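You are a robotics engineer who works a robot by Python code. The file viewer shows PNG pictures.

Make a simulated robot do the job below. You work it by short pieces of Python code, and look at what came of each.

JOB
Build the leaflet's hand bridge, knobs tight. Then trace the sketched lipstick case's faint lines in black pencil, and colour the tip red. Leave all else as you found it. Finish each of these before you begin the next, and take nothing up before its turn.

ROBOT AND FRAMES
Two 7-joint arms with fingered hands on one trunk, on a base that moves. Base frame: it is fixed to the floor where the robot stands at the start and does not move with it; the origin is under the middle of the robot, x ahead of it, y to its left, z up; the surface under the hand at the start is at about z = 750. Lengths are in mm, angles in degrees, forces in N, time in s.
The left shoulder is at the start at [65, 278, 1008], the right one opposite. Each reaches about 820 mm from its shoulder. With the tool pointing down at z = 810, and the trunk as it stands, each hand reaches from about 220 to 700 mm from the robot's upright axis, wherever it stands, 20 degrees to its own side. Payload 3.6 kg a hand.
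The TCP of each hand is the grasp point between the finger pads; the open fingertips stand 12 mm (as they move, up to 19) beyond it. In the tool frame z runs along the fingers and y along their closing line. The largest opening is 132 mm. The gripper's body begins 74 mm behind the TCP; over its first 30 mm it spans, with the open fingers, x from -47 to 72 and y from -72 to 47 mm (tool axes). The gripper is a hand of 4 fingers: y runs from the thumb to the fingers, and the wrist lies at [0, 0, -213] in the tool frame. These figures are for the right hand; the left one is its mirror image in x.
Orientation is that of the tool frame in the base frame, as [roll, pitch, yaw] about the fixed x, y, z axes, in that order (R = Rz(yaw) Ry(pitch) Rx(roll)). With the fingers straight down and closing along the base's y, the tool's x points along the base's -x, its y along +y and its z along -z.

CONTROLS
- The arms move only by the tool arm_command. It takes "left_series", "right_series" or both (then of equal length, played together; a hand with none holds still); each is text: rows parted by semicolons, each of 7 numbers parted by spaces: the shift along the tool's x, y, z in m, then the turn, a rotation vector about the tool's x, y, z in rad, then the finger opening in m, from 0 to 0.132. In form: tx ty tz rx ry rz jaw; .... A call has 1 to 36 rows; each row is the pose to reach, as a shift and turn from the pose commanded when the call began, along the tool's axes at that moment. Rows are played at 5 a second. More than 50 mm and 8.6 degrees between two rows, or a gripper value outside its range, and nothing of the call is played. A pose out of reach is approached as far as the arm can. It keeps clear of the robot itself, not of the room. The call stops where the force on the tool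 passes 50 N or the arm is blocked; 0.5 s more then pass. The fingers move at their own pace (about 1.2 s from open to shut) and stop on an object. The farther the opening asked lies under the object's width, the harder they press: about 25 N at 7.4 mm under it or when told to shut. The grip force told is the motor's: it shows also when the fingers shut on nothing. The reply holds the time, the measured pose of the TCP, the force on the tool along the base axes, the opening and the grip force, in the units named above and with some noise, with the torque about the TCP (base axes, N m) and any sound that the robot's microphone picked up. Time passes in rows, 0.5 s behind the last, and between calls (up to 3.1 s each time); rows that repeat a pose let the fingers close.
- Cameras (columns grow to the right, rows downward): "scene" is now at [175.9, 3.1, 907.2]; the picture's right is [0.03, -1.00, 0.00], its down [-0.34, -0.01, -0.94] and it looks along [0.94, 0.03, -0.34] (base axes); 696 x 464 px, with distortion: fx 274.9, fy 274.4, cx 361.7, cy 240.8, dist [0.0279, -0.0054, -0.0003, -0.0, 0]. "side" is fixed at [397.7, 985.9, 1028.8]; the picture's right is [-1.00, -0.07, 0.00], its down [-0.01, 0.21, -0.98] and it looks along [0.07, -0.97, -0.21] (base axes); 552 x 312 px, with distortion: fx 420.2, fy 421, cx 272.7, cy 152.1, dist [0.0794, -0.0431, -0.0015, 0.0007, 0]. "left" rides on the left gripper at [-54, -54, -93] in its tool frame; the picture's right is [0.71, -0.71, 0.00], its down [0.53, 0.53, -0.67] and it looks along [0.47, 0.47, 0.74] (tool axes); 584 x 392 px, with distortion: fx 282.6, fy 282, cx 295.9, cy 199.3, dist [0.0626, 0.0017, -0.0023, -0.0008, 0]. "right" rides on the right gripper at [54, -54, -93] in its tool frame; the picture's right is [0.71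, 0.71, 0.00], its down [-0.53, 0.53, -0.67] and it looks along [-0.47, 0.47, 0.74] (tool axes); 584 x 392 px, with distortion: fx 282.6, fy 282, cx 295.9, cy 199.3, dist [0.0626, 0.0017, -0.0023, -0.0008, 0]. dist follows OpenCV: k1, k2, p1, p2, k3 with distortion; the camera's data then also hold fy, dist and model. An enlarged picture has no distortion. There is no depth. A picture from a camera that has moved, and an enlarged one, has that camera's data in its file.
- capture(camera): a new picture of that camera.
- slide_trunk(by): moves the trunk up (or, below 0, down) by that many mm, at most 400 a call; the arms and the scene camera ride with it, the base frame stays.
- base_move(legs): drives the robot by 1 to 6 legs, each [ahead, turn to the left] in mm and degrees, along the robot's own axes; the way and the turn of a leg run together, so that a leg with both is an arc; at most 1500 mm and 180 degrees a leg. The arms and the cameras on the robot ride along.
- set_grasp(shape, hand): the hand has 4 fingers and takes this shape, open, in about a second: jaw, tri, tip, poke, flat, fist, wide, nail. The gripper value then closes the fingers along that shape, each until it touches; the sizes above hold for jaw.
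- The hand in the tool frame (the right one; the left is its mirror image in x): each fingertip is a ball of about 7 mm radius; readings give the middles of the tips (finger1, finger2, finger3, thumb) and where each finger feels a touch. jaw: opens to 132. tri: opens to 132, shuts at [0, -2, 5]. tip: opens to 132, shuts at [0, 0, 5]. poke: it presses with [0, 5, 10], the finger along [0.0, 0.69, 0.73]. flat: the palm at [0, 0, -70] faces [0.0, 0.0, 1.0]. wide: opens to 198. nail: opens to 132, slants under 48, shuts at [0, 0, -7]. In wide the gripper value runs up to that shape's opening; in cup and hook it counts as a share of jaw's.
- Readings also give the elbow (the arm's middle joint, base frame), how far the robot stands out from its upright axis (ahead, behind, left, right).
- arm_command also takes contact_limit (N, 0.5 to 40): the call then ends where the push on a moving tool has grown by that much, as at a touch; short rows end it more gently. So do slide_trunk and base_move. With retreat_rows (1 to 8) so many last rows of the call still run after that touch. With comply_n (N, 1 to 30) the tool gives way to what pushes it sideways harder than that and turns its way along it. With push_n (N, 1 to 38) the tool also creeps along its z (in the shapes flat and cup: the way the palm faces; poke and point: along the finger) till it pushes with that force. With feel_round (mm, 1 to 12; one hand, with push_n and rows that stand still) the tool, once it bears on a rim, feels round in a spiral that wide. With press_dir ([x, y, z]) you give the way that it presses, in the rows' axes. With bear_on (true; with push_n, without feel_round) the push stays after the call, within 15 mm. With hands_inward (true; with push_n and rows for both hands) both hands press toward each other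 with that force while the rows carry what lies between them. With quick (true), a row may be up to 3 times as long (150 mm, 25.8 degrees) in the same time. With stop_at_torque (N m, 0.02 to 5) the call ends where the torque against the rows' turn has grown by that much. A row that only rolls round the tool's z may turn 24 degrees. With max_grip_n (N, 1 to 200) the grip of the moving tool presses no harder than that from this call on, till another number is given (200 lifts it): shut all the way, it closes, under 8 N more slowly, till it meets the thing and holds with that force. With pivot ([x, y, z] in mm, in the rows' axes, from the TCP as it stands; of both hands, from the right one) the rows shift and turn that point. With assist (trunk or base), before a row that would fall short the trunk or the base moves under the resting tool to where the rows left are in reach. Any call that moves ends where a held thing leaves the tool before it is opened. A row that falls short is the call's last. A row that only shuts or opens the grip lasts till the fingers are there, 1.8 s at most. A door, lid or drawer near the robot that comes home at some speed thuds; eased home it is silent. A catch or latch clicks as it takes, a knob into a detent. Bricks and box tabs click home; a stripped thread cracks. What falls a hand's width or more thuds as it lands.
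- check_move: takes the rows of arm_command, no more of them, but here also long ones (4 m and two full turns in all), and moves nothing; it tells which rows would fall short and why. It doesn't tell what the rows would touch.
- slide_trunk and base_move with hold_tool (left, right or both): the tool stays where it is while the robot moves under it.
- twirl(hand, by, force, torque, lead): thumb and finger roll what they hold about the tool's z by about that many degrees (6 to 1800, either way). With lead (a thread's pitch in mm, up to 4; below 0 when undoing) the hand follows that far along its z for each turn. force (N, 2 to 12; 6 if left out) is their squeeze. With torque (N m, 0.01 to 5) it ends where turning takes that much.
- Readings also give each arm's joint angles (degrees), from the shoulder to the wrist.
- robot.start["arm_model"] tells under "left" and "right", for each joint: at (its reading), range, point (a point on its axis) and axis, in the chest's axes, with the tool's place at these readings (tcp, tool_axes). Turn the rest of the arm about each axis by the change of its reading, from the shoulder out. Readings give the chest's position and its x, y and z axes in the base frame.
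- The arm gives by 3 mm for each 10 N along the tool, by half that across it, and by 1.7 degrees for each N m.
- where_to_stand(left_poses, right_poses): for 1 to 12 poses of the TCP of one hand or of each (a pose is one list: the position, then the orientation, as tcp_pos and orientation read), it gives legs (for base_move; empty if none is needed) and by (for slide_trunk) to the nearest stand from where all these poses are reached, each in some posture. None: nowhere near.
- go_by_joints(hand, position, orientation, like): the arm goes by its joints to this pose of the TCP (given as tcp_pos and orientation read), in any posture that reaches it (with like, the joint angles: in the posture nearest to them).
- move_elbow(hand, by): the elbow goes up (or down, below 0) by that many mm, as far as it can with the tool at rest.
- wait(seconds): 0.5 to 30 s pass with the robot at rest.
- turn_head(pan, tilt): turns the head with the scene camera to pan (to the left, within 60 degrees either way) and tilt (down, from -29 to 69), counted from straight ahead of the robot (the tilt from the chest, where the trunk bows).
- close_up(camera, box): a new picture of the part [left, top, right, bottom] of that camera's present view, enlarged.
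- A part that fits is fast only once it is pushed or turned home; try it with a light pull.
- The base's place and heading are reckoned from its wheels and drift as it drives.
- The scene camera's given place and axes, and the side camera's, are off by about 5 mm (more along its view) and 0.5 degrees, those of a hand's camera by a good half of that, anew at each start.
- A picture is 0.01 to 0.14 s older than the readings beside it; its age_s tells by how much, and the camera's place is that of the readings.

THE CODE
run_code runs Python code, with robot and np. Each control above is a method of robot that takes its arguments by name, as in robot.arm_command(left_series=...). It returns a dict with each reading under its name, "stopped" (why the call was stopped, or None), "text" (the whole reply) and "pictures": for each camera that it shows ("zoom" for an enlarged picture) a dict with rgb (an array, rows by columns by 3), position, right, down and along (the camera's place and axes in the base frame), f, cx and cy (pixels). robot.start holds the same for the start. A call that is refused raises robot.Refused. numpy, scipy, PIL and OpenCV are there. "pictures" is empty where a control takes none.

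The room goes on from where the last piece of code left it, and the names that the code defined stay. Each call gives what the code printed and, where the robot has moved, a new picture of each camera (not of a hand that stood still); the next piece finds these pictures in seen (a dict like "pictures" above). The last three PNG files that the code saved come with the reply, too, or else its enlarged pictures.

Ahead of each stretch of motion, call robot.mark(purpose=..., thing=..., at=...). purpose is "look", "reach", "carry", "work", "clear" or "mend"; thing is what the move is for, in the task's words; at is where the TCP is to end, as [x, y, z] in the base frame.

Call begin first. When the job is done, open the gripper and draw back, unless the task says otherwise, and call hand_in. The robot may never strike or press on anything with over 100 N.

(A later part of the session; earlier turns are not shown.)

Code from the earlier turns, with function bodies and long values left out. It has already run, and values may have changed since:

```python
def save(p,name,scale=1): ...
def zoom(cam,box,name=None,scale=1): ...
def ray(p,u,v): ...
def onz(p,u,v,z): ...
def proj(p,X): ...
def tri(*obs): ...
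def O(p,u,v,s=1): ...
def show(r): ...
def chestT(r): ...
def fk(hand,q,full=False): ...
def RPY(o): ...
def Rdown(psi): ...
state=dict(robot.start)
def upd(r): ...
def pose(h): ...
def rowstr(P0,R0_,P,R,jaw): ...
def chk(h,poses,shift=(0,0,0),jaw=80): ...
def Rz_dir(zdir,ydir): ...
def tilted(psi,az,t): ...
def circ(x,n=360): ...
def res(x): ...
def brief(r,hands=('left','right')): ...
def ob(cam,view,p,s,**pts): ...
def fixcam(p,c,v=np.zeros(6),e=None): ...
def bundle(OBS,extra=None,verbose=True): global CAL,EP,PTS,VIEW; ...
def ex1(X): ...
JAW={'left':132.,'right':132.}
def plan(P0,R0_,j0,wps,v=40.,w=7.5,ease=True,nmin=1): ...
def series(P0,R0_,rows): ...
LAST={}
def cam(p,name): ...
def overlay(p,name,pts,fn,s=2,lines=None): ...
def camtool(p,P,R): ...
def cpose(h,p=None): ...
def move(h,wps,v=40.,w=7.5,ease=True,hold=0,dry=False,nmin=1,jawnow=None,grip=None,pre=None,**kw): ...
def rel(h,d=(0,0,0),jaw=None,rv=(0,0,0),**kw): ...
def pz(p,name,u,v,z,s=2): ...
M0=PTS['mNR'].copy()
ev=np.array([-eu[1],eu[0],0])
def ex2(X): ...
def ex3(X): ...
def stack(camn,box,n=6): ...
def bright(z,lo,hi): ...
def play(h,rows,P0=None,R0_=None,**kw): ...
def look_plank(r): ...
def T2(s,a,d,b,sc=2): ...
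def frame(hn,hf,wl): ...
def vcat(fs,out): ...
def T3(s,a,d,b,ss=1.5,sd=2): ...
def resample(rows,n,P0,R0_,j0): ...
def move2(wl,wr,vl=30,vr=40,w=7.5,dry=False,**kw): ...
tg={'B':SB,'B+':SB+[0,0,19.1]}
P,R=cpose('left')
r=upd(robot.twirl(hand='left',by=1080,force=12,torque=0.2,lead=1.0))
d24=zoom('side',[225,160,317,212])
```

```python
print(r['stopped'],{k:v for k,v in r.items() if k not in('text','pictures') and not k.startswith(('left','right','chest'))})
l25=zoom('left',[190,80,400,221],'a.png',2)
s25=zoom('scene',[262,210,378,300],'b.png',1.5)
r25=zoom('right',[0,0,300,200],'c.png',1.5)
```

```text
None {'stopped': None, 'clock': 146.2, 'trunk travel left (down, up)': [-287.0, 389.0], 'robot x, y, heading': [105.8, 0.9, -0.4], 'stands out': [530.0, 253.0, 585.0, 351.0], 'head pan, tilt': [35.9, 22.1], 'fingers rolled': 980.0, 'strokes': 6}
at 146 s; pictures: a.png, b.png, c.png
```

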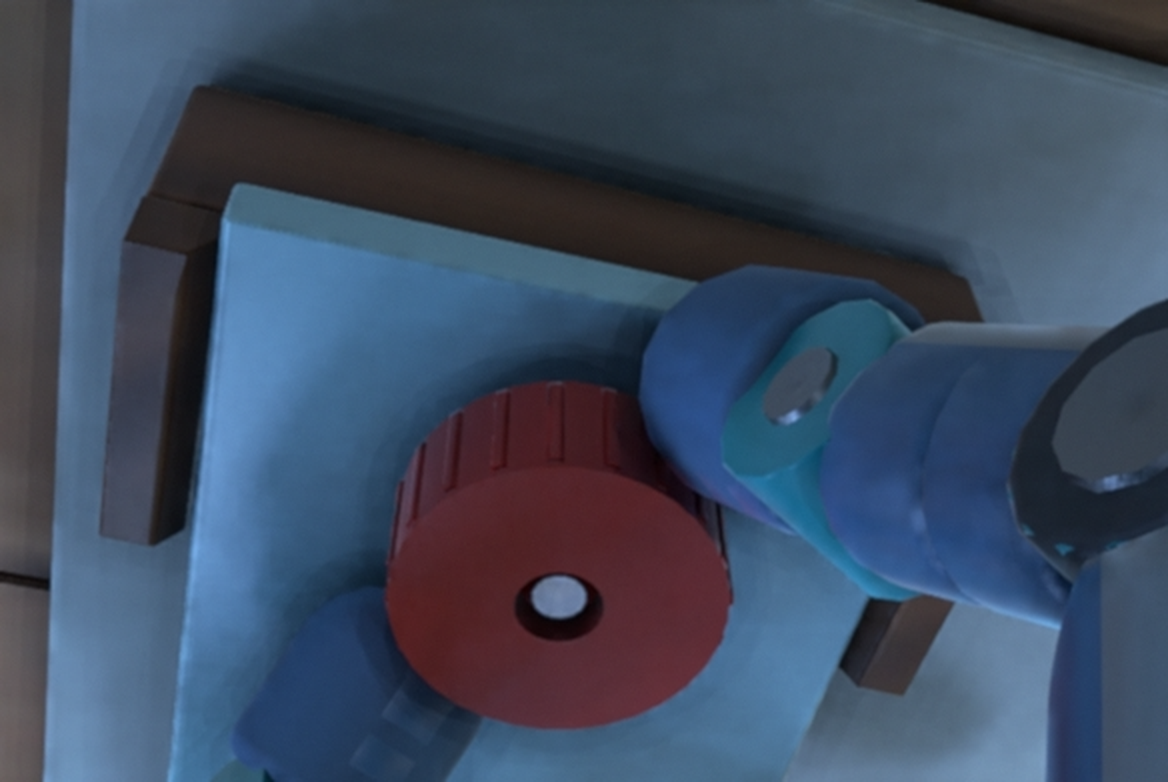

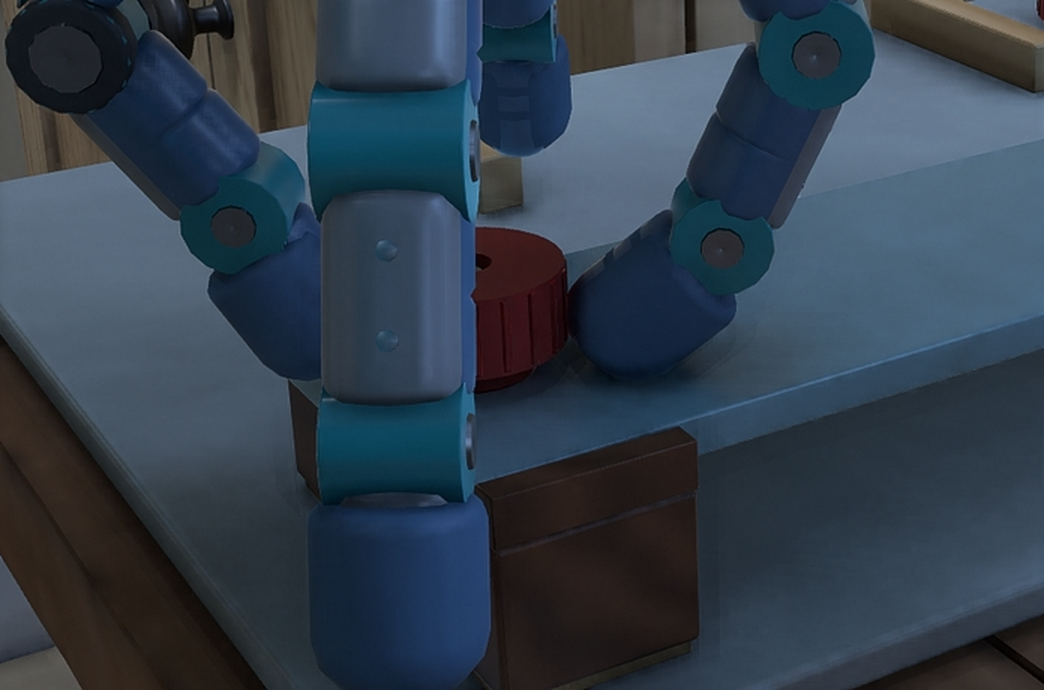

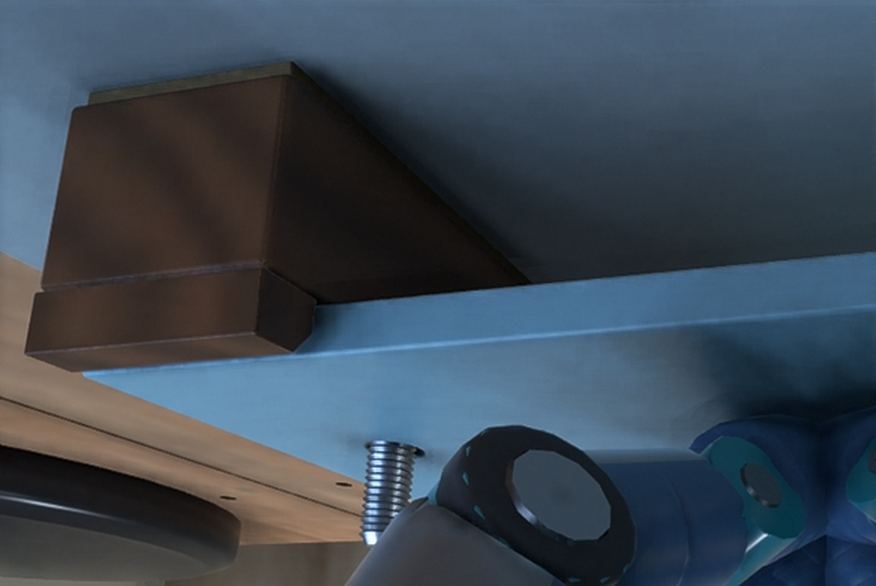

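```python
kc=pz(l25,'left',559,607,803.5); P,R=cpose('left'); print(kc,P)
JAW['left']=28
def yaw_of(R): return np.degrees(np.arctan2(R[1,0],R[0,0]))
def spin(h,Pc,psi0,psi1,jaw,step,ease=True):
    n=int(np.ceil(abs(psi1-psi0)/step)); st=np.ones(n+(1 if ease else 0))
    if ease: st[0]=.5;st[-1]=.5
    return [(np.array(Pc,float),Rdown(psi0+(psi1-psi0)*s),jaw) for s in np.cumsum(st)/st.sum()]
Pc=np.array([kc[0],kc[1],803.3]); y0=yaw_of(R)
rows=[(np.array([P[0],P[1],802.5]),R,38),(Pc,Rdown(y0),38)]+spin('left',Pc,y0,y0+260,38,22)
rows+=[(Pc,rows[-1][1],0)]
r=play('left',rows,max_grip_n=22)
l26=zoom('left',[190,80,400,221],'a.png',2)
d26=zoom('side',[225,160,317,212]); overlay(d26,'side',tg,'b.png',2)
print(r['left_joint angles'],r['right_ft_force'],r.get('right_still pressing with'))
```

```text
[442.55 241.67 803.5 ] [441.88 241.6  801.34]
t=151.1 stopped=None
left pos [445.0, 241.1, 802.5] ori [-179.9, -0.1, -60.3] F [1.5, -1.3, 0.0] M [0.03, 0.01, 0.01] w 21.8 gf 9.4
  cam pose [444.14 241.37 801.07] [-179.95, -0.02, -60.22] | tips [[-88.2, 0.2, -2.6], [-0.2, 15.4, 3.3], [88.8, 0.8, -3.4], [0.1, -13.7, 4.0]] {'left_touch': [None, [-0.5, 13.0, 4.0], None, [-1.5, -10.8, 3.4]]}
[58.0, 64.2, -44.1, 136.1, -93.7, 101.8, 109.9] [-0.2, 0.6, 10.5] 10
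at 151 s; pictures: scene, left, side, a.png, b.png
```

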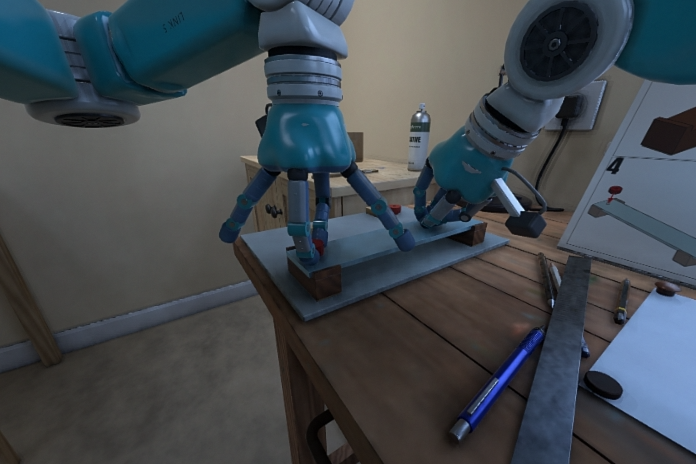

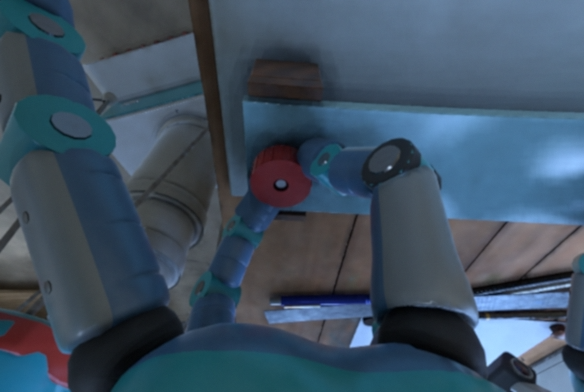

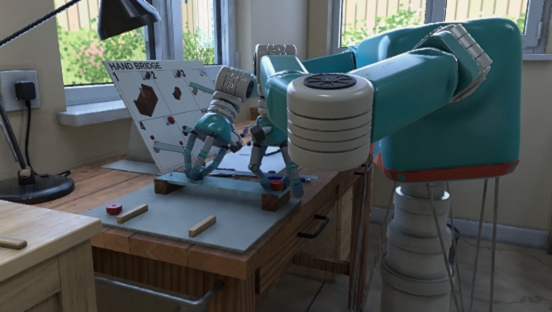

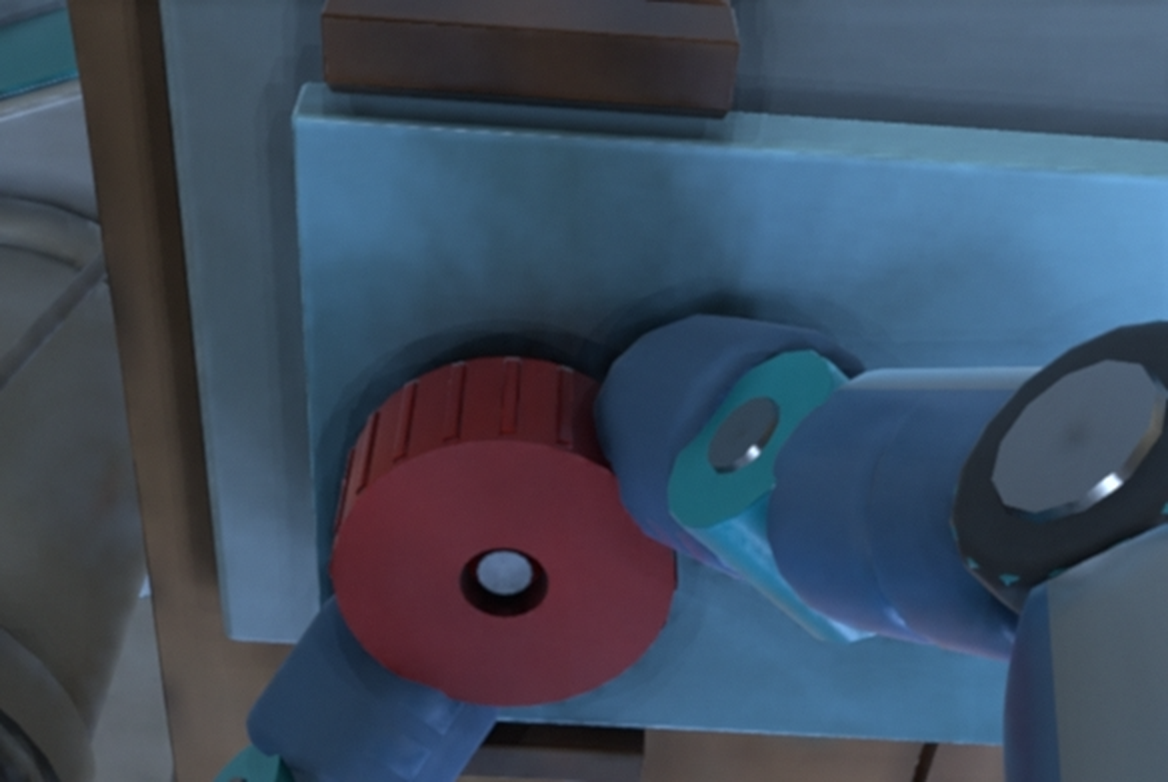

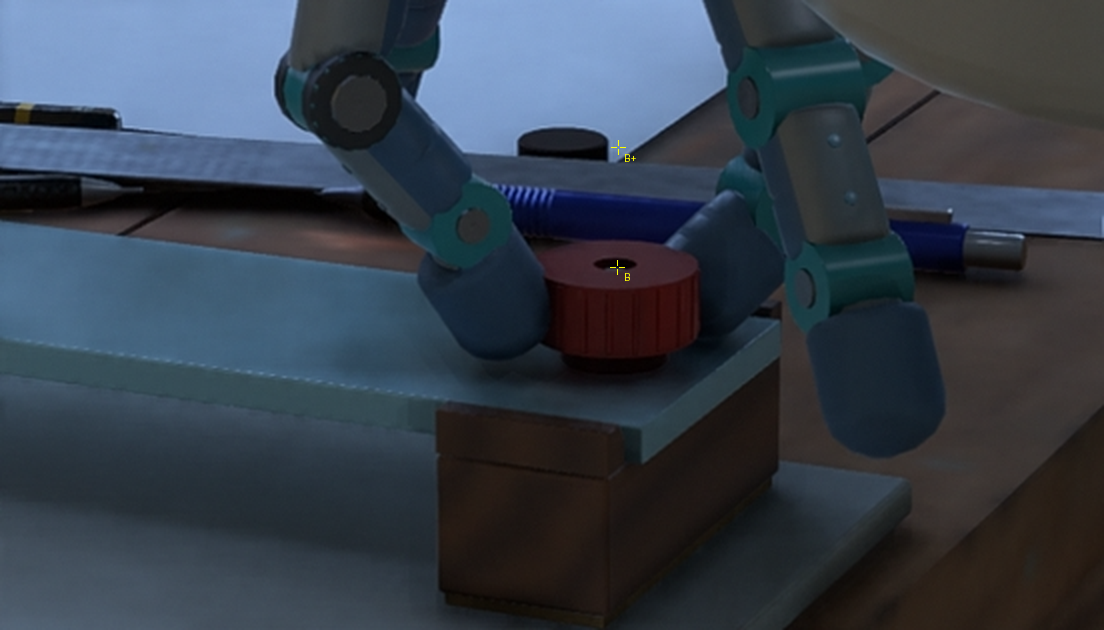

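```python
P,R=cpose('left'); kc=pz(l26,'left',504,583,803.0); print(kc-P, pz(d26,'side',615,264.5,803.0))
Pc=np.array([kc[0],kc[1],P[2]+0.7]); y0=yaw_of(R)
rows=[(Pc,Rdown(y0),0)]+spin('left',Pc,y0,y0-200,0,8,False)
robot.mark(purpose='work',thing='first knob',at=Pc.round().tolist())
r=play('left',rows,stop_at_torque=0.3,max_grip_n=25)
l27=zoom('left',[190,80,400,221],'a.png',2)
d27=zoom('side',[225,160,317,212]); overlay(d27,'side',tg,'b.png',2)
print(r['left_joint angles'],r['right_ft_force'],r['right_moment'],r.get('right_still pressing with'))
```

```text
[-3.48  2.51  1.93] [441.21 242.19 803.  ]
t=157.4 stopped=stopped in row 26 (left hand): the held thing left the tool; the commanded pose is now the measured one
left pos [439.0, 244.3, 804.0] ori [179.8, 0.0, 117.7] F [-1.3, 1.5, 0.0] M [0.03, 0.02, -0.02] w 0.7 gf 25.3
  cam pose [439.55 244.67 803.57] [179.74, -0.13, 117.71] | tips [[-89.1, 0.3, -3.7], [0.4, 3.1, 2.1], [86.2, 0.0, -0.7], [0.2, -2.6, 3.6]] {}
[60.2, 67.0, -47.0, 137.2, -92.5, 98.8, -71.9] [1.4, -1.2, 10.1] [-0.01, -0.03, 0.01] 10
at 157 s; pictures: scene, left, side, a.png, b.png
```

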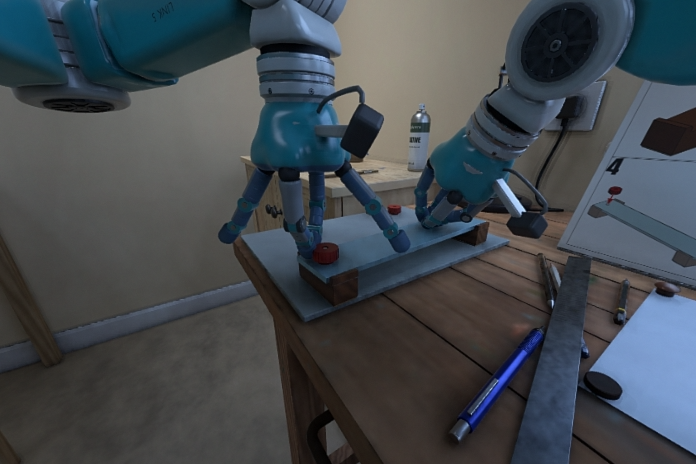

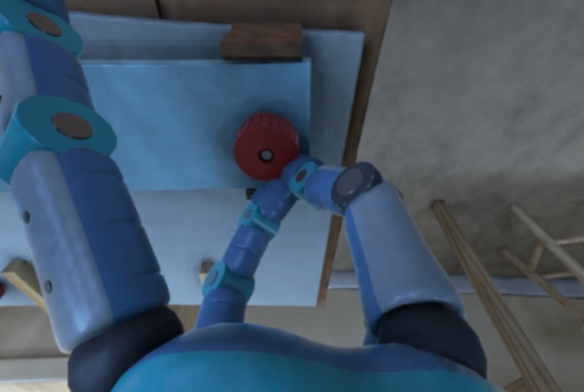

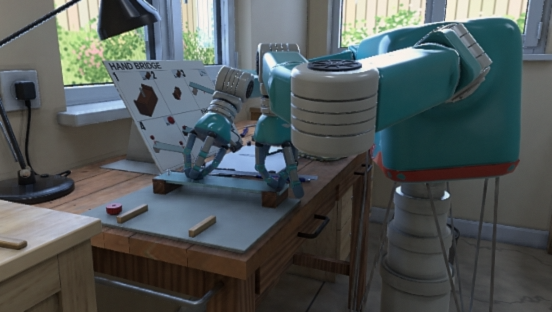

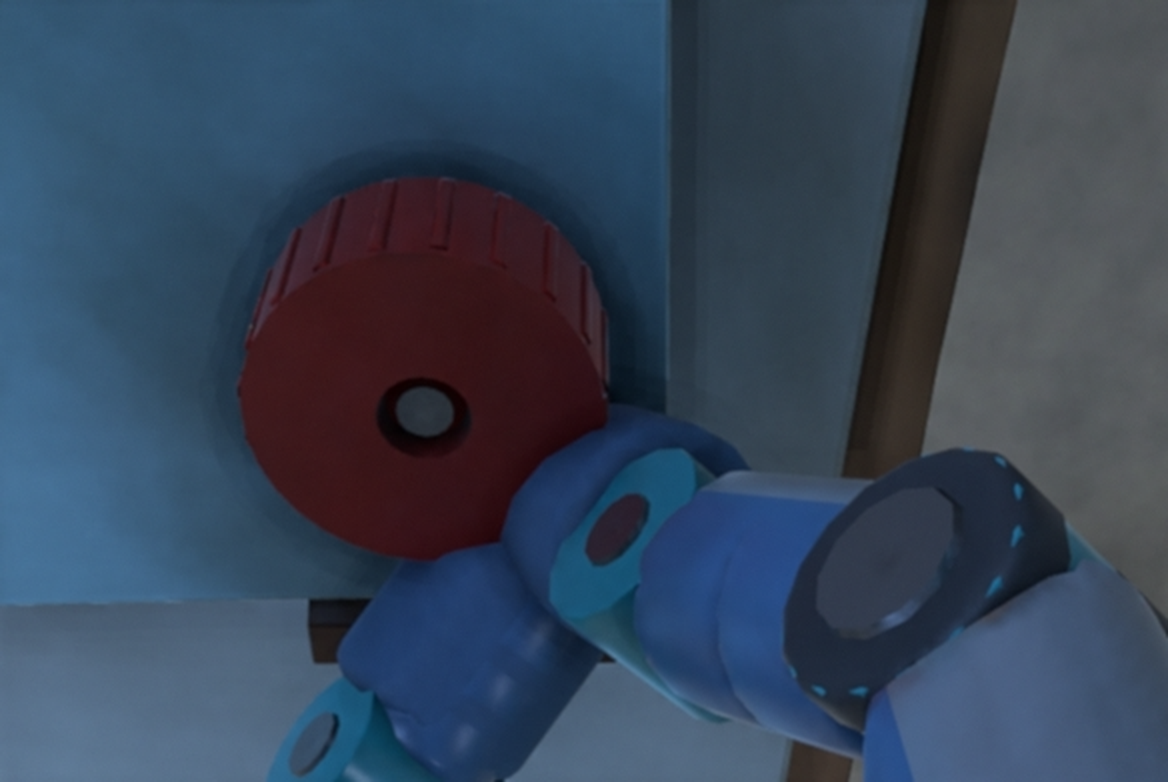

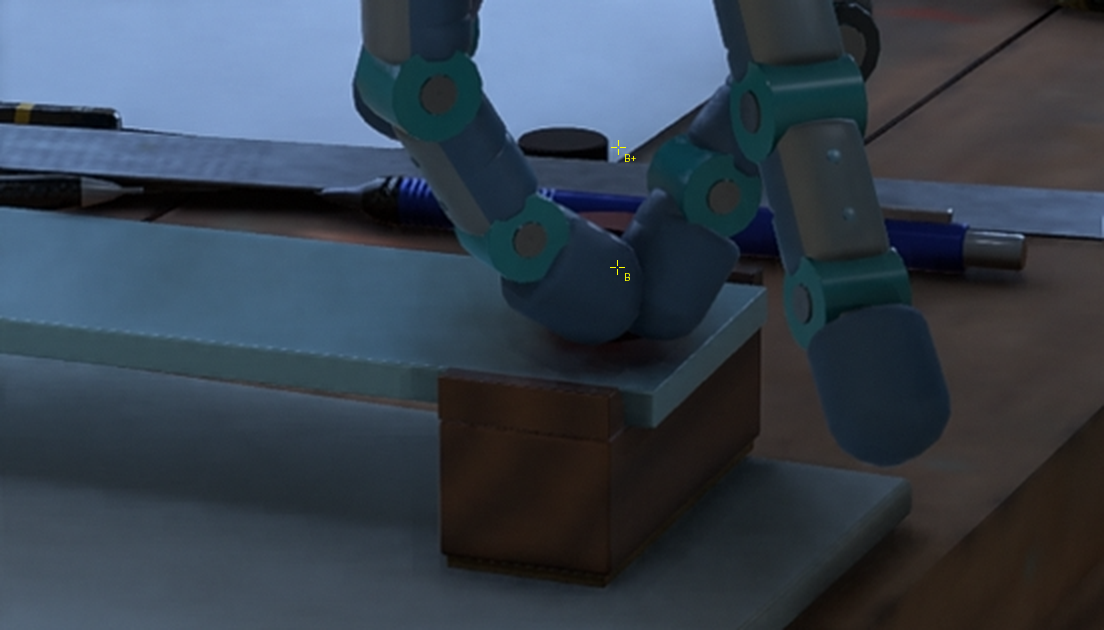

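```python
P,R=cpose('left'); kc=pz(l27,'left',424,418,803.0); print(kc, (kc-M0)@ev)
robot.mark(purpose='mend',thing='first knob',at=[round(kc[0]),round(kc[1]),803])
y0=yaw_of(R)
rows=[(P,R,30)]+plan(P,R,30,[([P[0],P[1],815],None,40),([kc[0],kc[1],828],Rdown(y0+30),50)],v=10)
r=play('left',rows)
r=upd(robot.set_grasp(shape='jaw',hand='left')); JAW['left']=132; brief(r); print(r['left_fingertips'])
l28=zoom('left',[150,0,450,200],'a.png',2)
d28=zoom('side',[225,160,317,212]); overlay(d28,'side',{'k':kc},'b.png',2)
s28=zoom('scene',[272,215,388,322]); overlay(s28,'scene',{'k':kc},'c.png',1.5)
```

```text
[444.16 227.87 803.  ] 33.32853069519767
t=160.0 stopped=None
left pos [443.6, 226.3, 828.4] ori [-179.7, 0.3, 147.6] F [-0.6, -0.2, 0.5] M [-0.03, 0.03, 0.02] w 49.4 gf 0.0
  cam pose [444.17 226.45 827.88] [-179.68, 0.13, 147.67] | tips [[-95.3, 0.9, -9.9], [0.8, 32.0, 5.5], [92.3, -0.1, -6.7], [0.1, -32.1, 5.5]] {}
t=160.9 stopped=None
left pos [443.6, 226.4, 828.3] ori [-179.7, 0.2, 147.6] F [-0.6, 0.1, -0.3] M [-0.02, 0.02, -0.03] w 131.5 gf 0.0
right pos [608.1, 187.9, 802.1] ori [150.9, 26.2, -171.8] F [-0.3, -1.6, 10.2] M [0.01, 0.0, 0.0] w 0.0 gf 25.0
[[-73.5, 0.0, 4.9], [-0.6, 72.6, 5.3], [72.4, 0.0, 4.8], [-0.1, -73.1, 5.1]]
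at 161 s; pictures: scene, left, side, a.png, b.png, c.png
```

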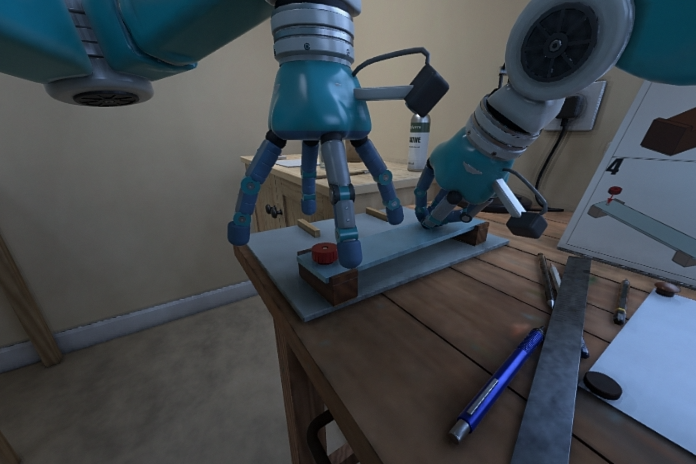

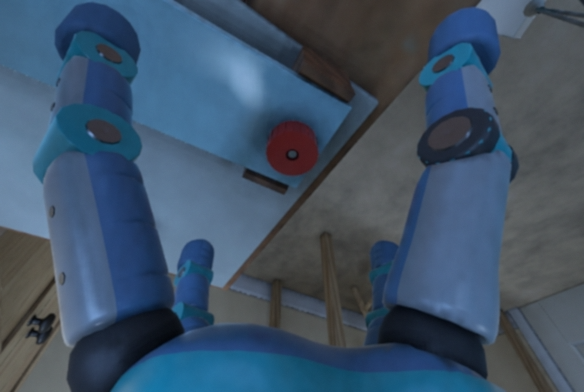

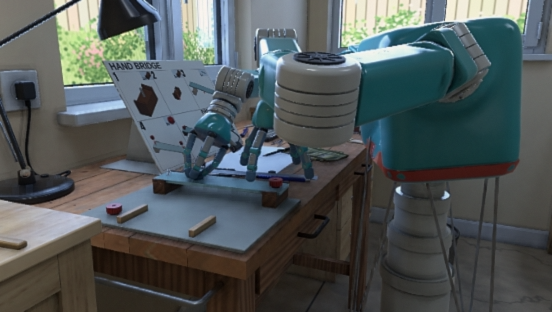

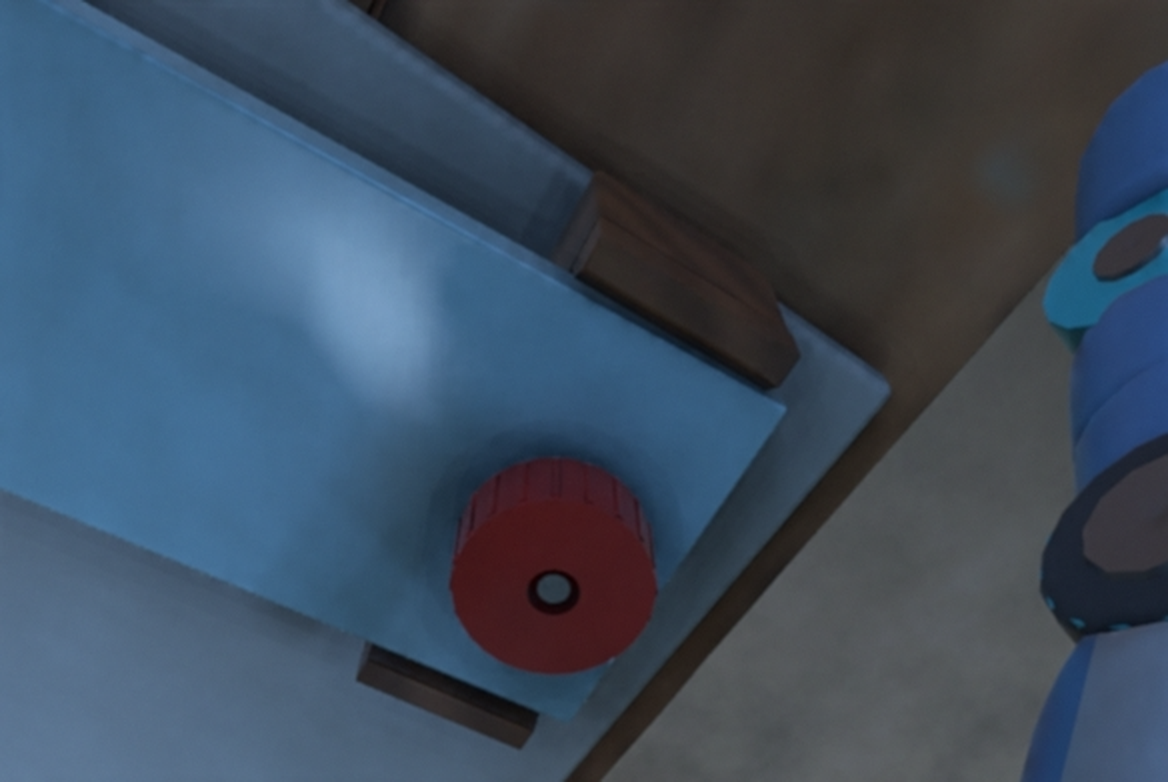

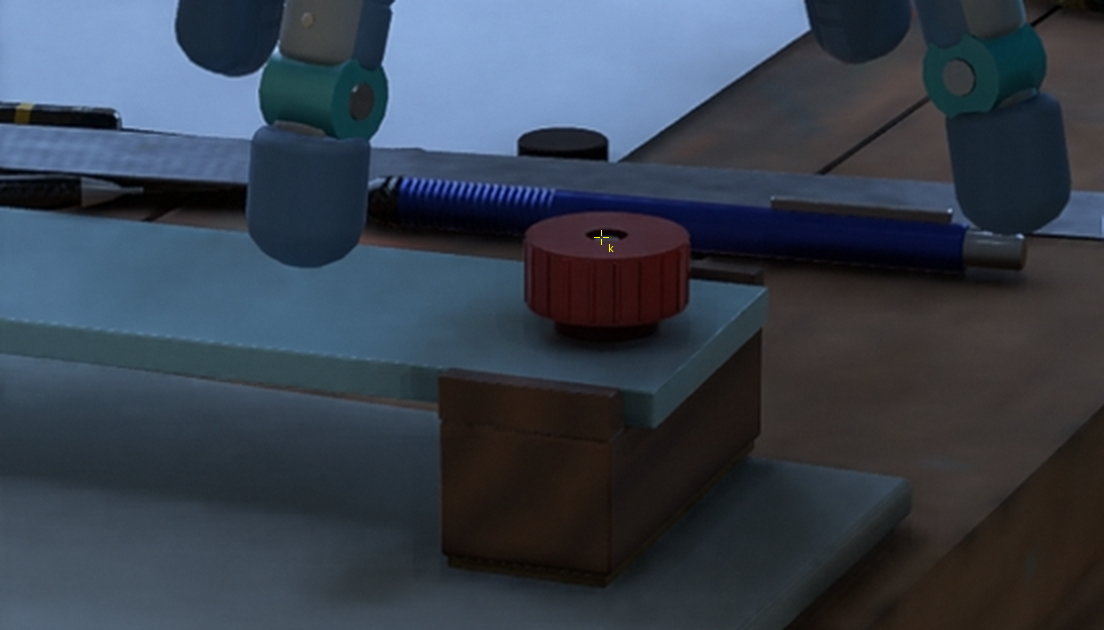

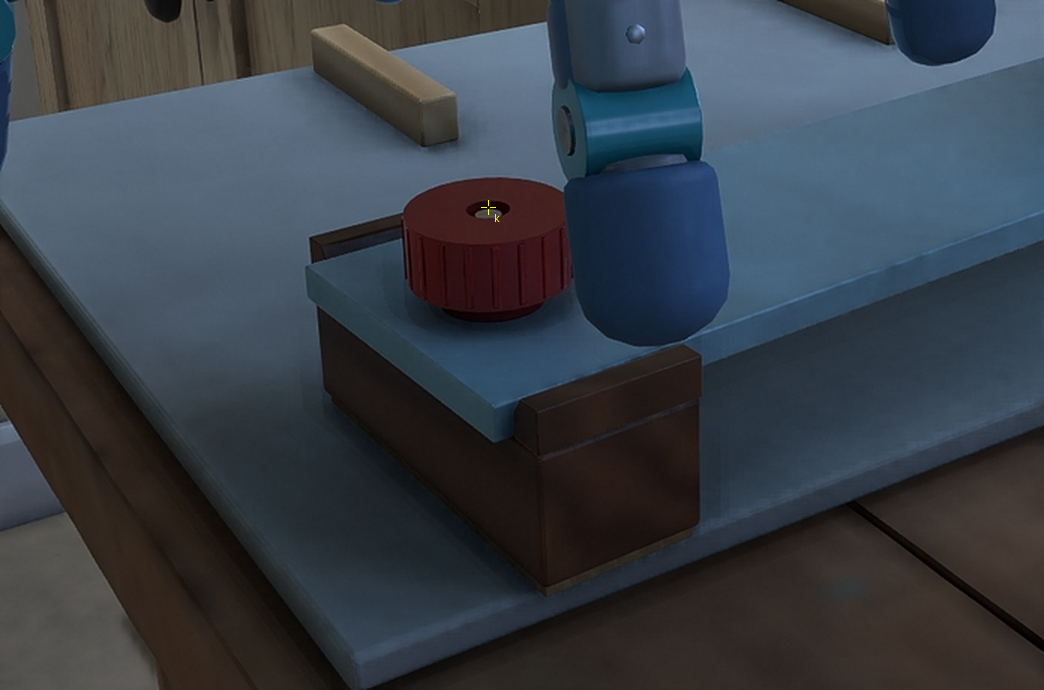

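```python
k3,e=tri(O(cam(s28,'scene'),488,210,1.5),O(cam(d28,'side'),606,235,2)); kl=pz(l28,'left',554,592,k3[2]); print(k3,e,kl)
P,R=cpose('left'); y0=yaw_of(R); kc=(k3+kl)/2
rows=plan(P,R,132,[([kc[0],kc[1],824],Rdown(y0+38),44)],v=10,w=7,ease=False)
rows+=plan(*rows[-1],[([kc[0],kc[1],803],Rdown(y0+45),42)],v=6,w=3)
rows+=[(rows[-1][0],rows[-1][1],0)]
r=play('left',rows,max_grip_n=20)
l29=zoom('left',[190,80,400,221],'a.png',2)
d29=zoom('side',[225,160,317,212]); overlay(d29,'side',{'k':kc},'b.png',2)
s29=zoom('scene',[272,205,388,312]); overlay(s29,'scene',{'k':kc},'c.png',1.5)
```

```text
[443.45 227.18 803.16] [0.1, 0.1] [443.97 227.77 803.16]
t=164.8 stopped=None
left pos [443.9, 226.9, 803.3] ori [179.6, -0.1, -167.7] F [-0.9, -0.1, -0.8] M [-0.01, -0.01, 0.07] w 21.6 gf 14.6
  cam pose [444.2  226.58 802.4 ] [179.54, -0.07, -167.52] | tips [[-15.7, 0.3, 5.4], [-0.1, 16.9, 5.4], [17.2, -0.1, 5.6], [-0.3, -15.2, 4.8]] {'left_touch': [[-11.7, -0.3, 4.6], [0.2, 12.9, 5.2], [12.9, 1.3, 5.4], [0.9, -13.0, 5.4]]}
at 165 s; pictures: scene, left, side, a.png, b.png, c.png
```

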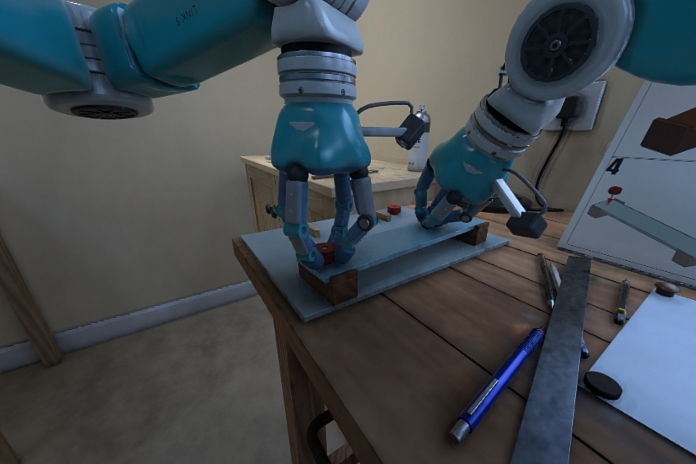

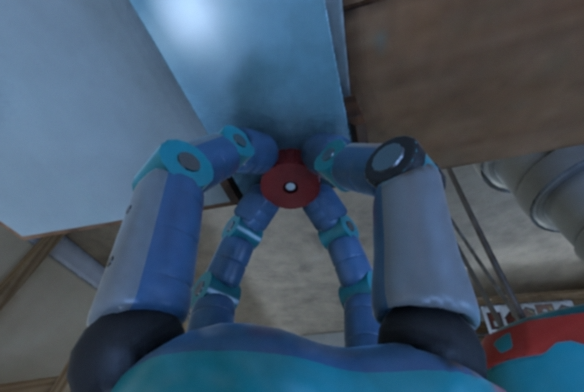

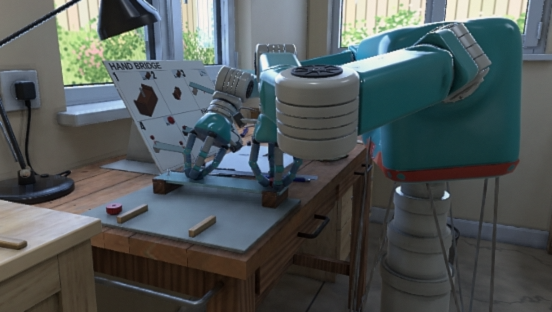

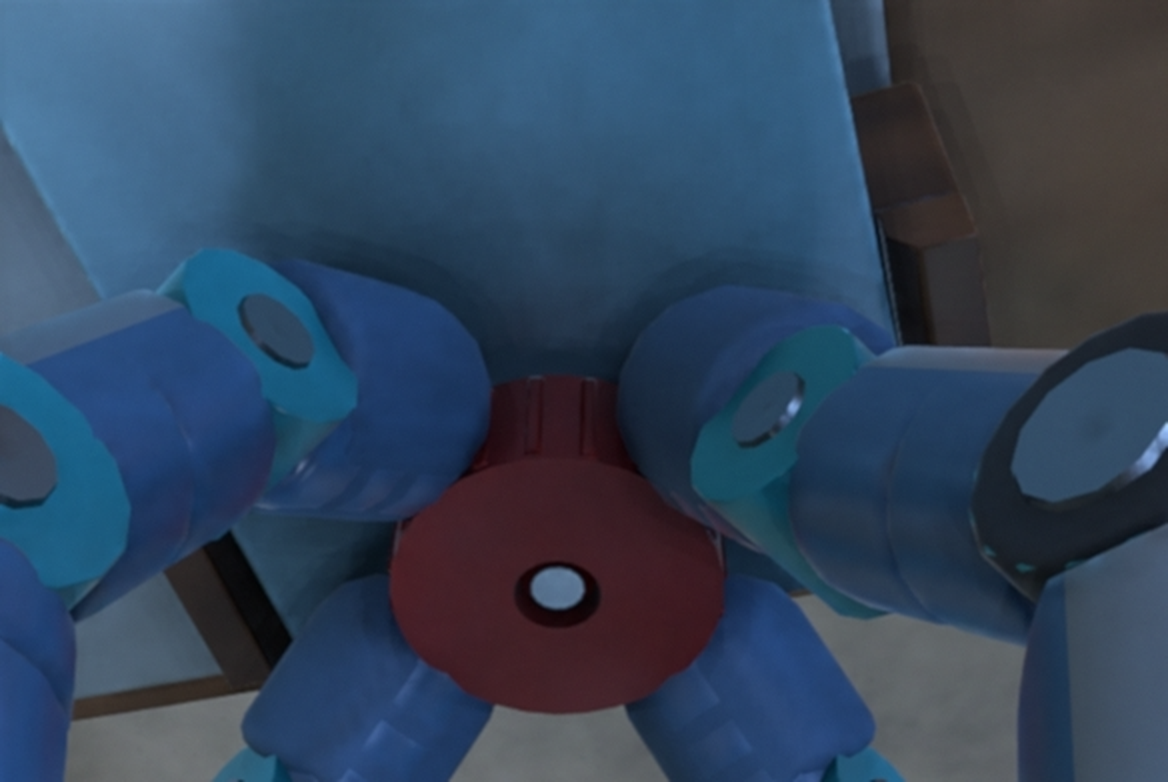

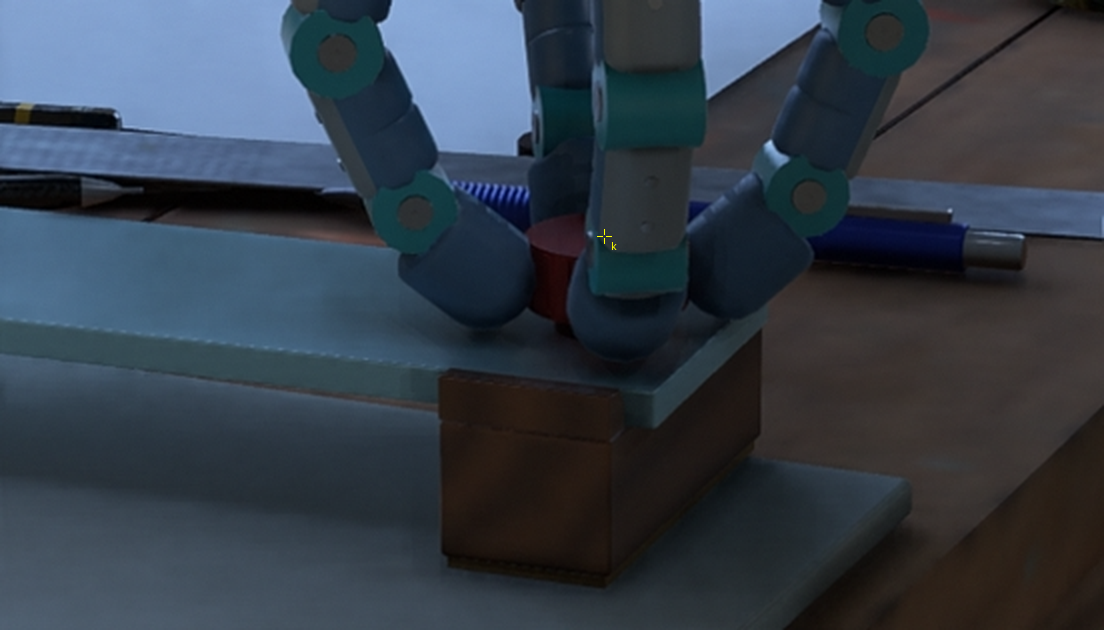

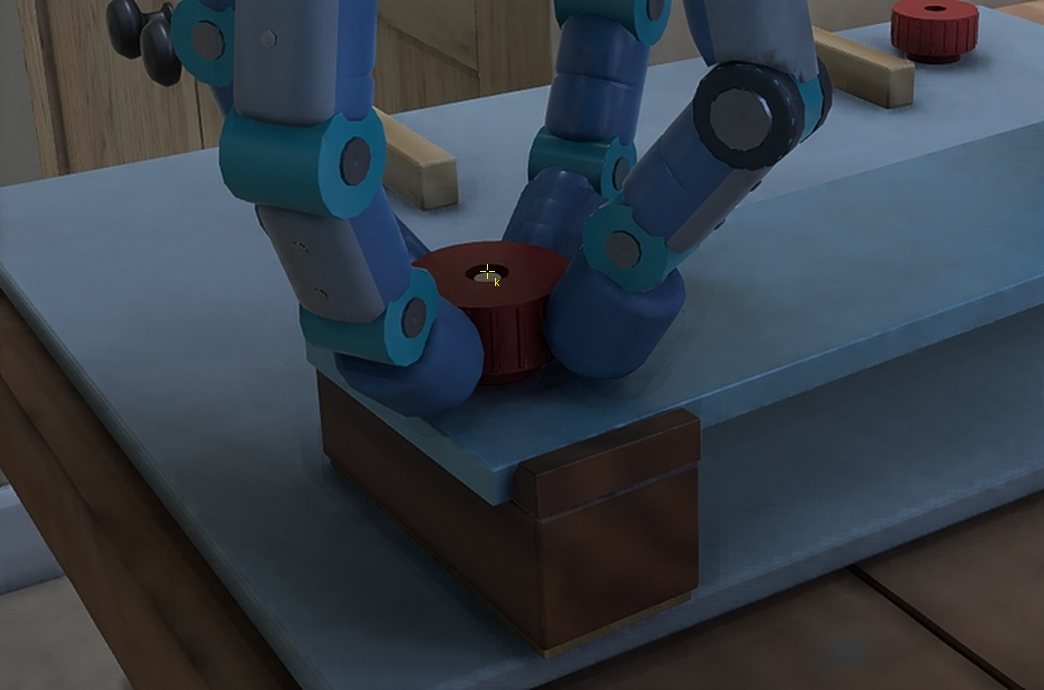

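```python
def turn(h,deg,step,**kw):
    n=int(np.ceil(abs(deg)/step)); s='; '.join('0 0 0 0 0 %.5f %.4f'%(np.radians(deg*(i+1)/n),JAW[h]/1000) for i in range(n))
    y0=state[h+'_orientation'][2]; r=upd(robot.arm_command(**{h+'_series':s},**kw)); LAST['r']=r; brief(r)
    print('turned',round((y0-state[h+'_orientation'][2]+180)%360-180,1),r.get(h+'_touch'),{k:v for k,v in r.items() if 'sound' in k or 'heard' in k}); return r
robot.mark(purpose='work',thing='first knob',at=kc.round().tolist())
r=turn('left',120,4,stop_at_torque=0.3)
l30=zoom('left',[190,80,400,221],'a.png',2)
s30=zoom('scene',[272,205,388,312]); overlay(s30,'scene',{'k':kc},'c.png',1.5)
```

```text
t=169.6 stopped=stopped in row 14 (left hand): the torque grew by the amount asked; the commanded pose is now the measured one
left pos [444.0, 229.4, 802.3] ori [180.0, -0.1, 145.2] F [-1.1, 2.2, 0.0] M [0.01, -0.02, 0.14] w 21.3 gf 20.0
right pos [608.3, 187.1, 801.1] ori [150.7, 26.3, -171.8] F [1.4, -0.9, 10.0] M [0.02, -0.04, 0.03] w 0.0 gf 24.2
turned 47.1 [[-12.1, 0.6, 3.5], [0.4, 12.9, 4.1], [12.2, 0.4, 3.8], [0.7, -10.8, 4.0]] {}
at 170 s; pictures: scene, left, side, a.png, c.png
```

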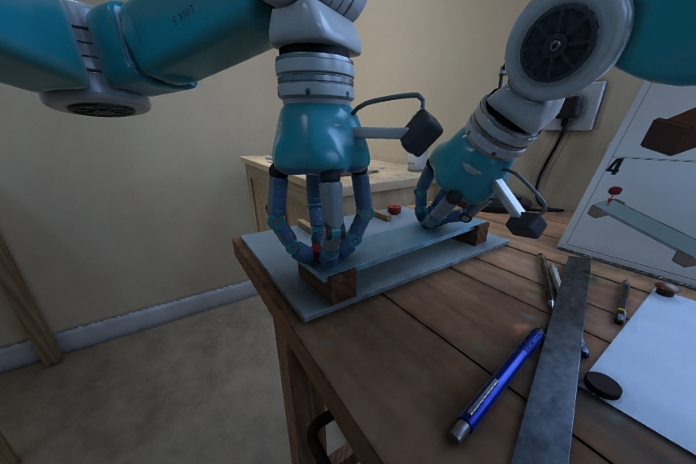

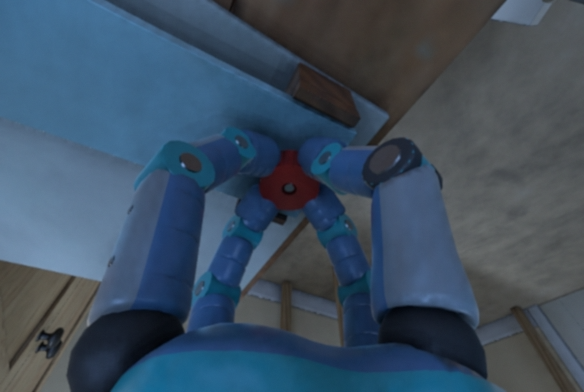

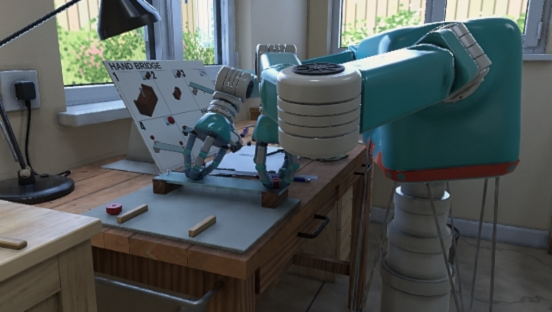

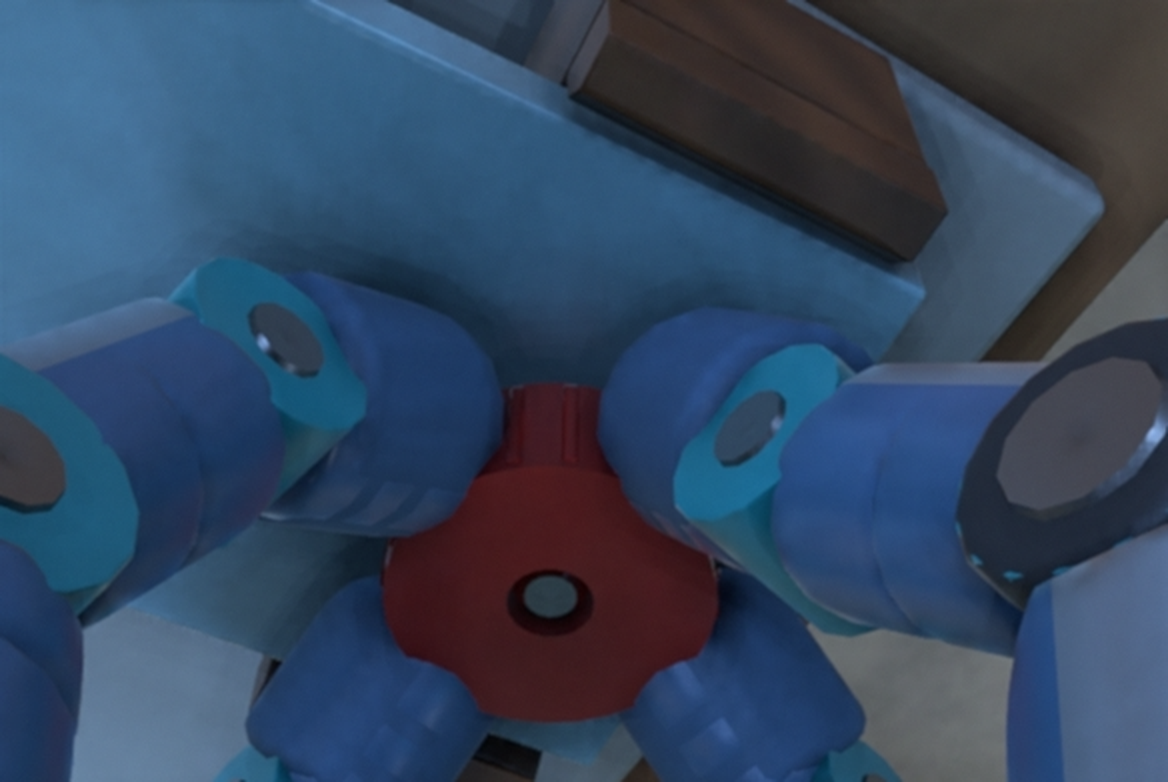

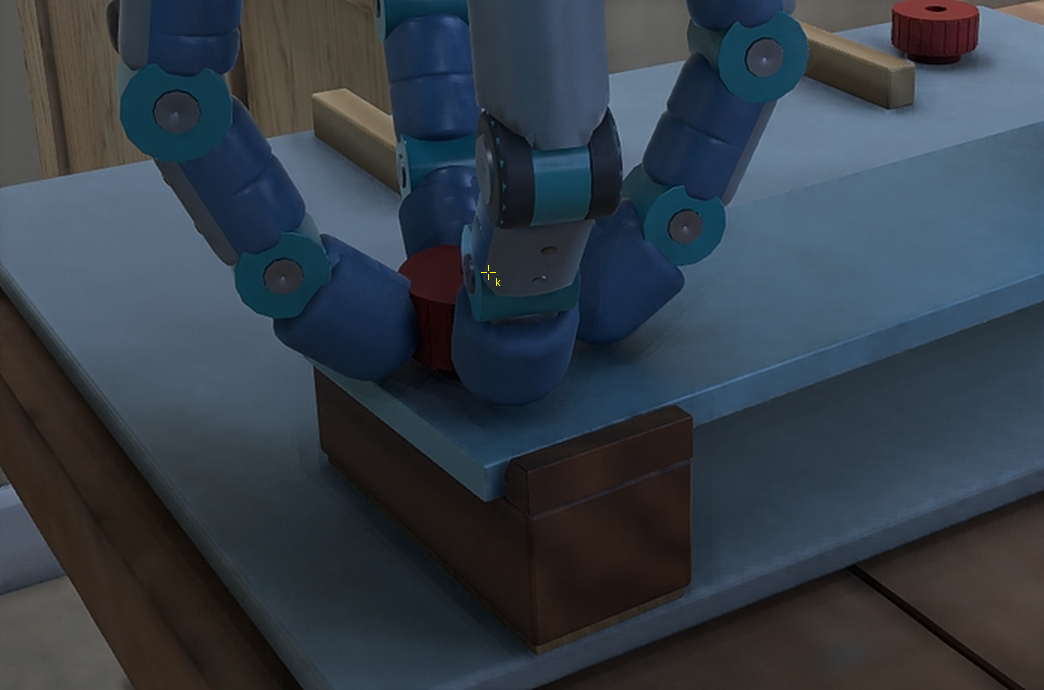

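```python
r=turn('left',40,2,stop_at_torque=0.35)
l31=zoom('left',[190,80,400,221],'a.png',2)
s31=zoom('scene',[272,205,388,312]); overlay(s31,'scene',{'k':kc},'c.png',1.5)
```

```text
t=173.1 stopped=stopped in row 11 (left hand): the torque grew by the amount asked; the commanded pose is now the measured one
left pos [443.9, 228.3, 802.5] ori [-179.9, -0.1, 127.5] F [-0.7, 1.2, 0.1] M [0.02, 0.01, 0.34] w 21.3 gf 20.0
right pos [608.3, 187.1, 801.1] ori [150.7, 26.3, -171.8] F [1.4, -1.6, 9.6] M [-0.02, -0.02, 0.01] w 0.0 gf 25.4
turned 17.7 [[-11.9, -0.4, 4.2], [0.0, 12.0, 3.8], [11.5, -0.1, 3.5], [0.1, -10.5, 4.0]] {}
at 173 s; pictures: scene, left, side, a.png, c.png
```

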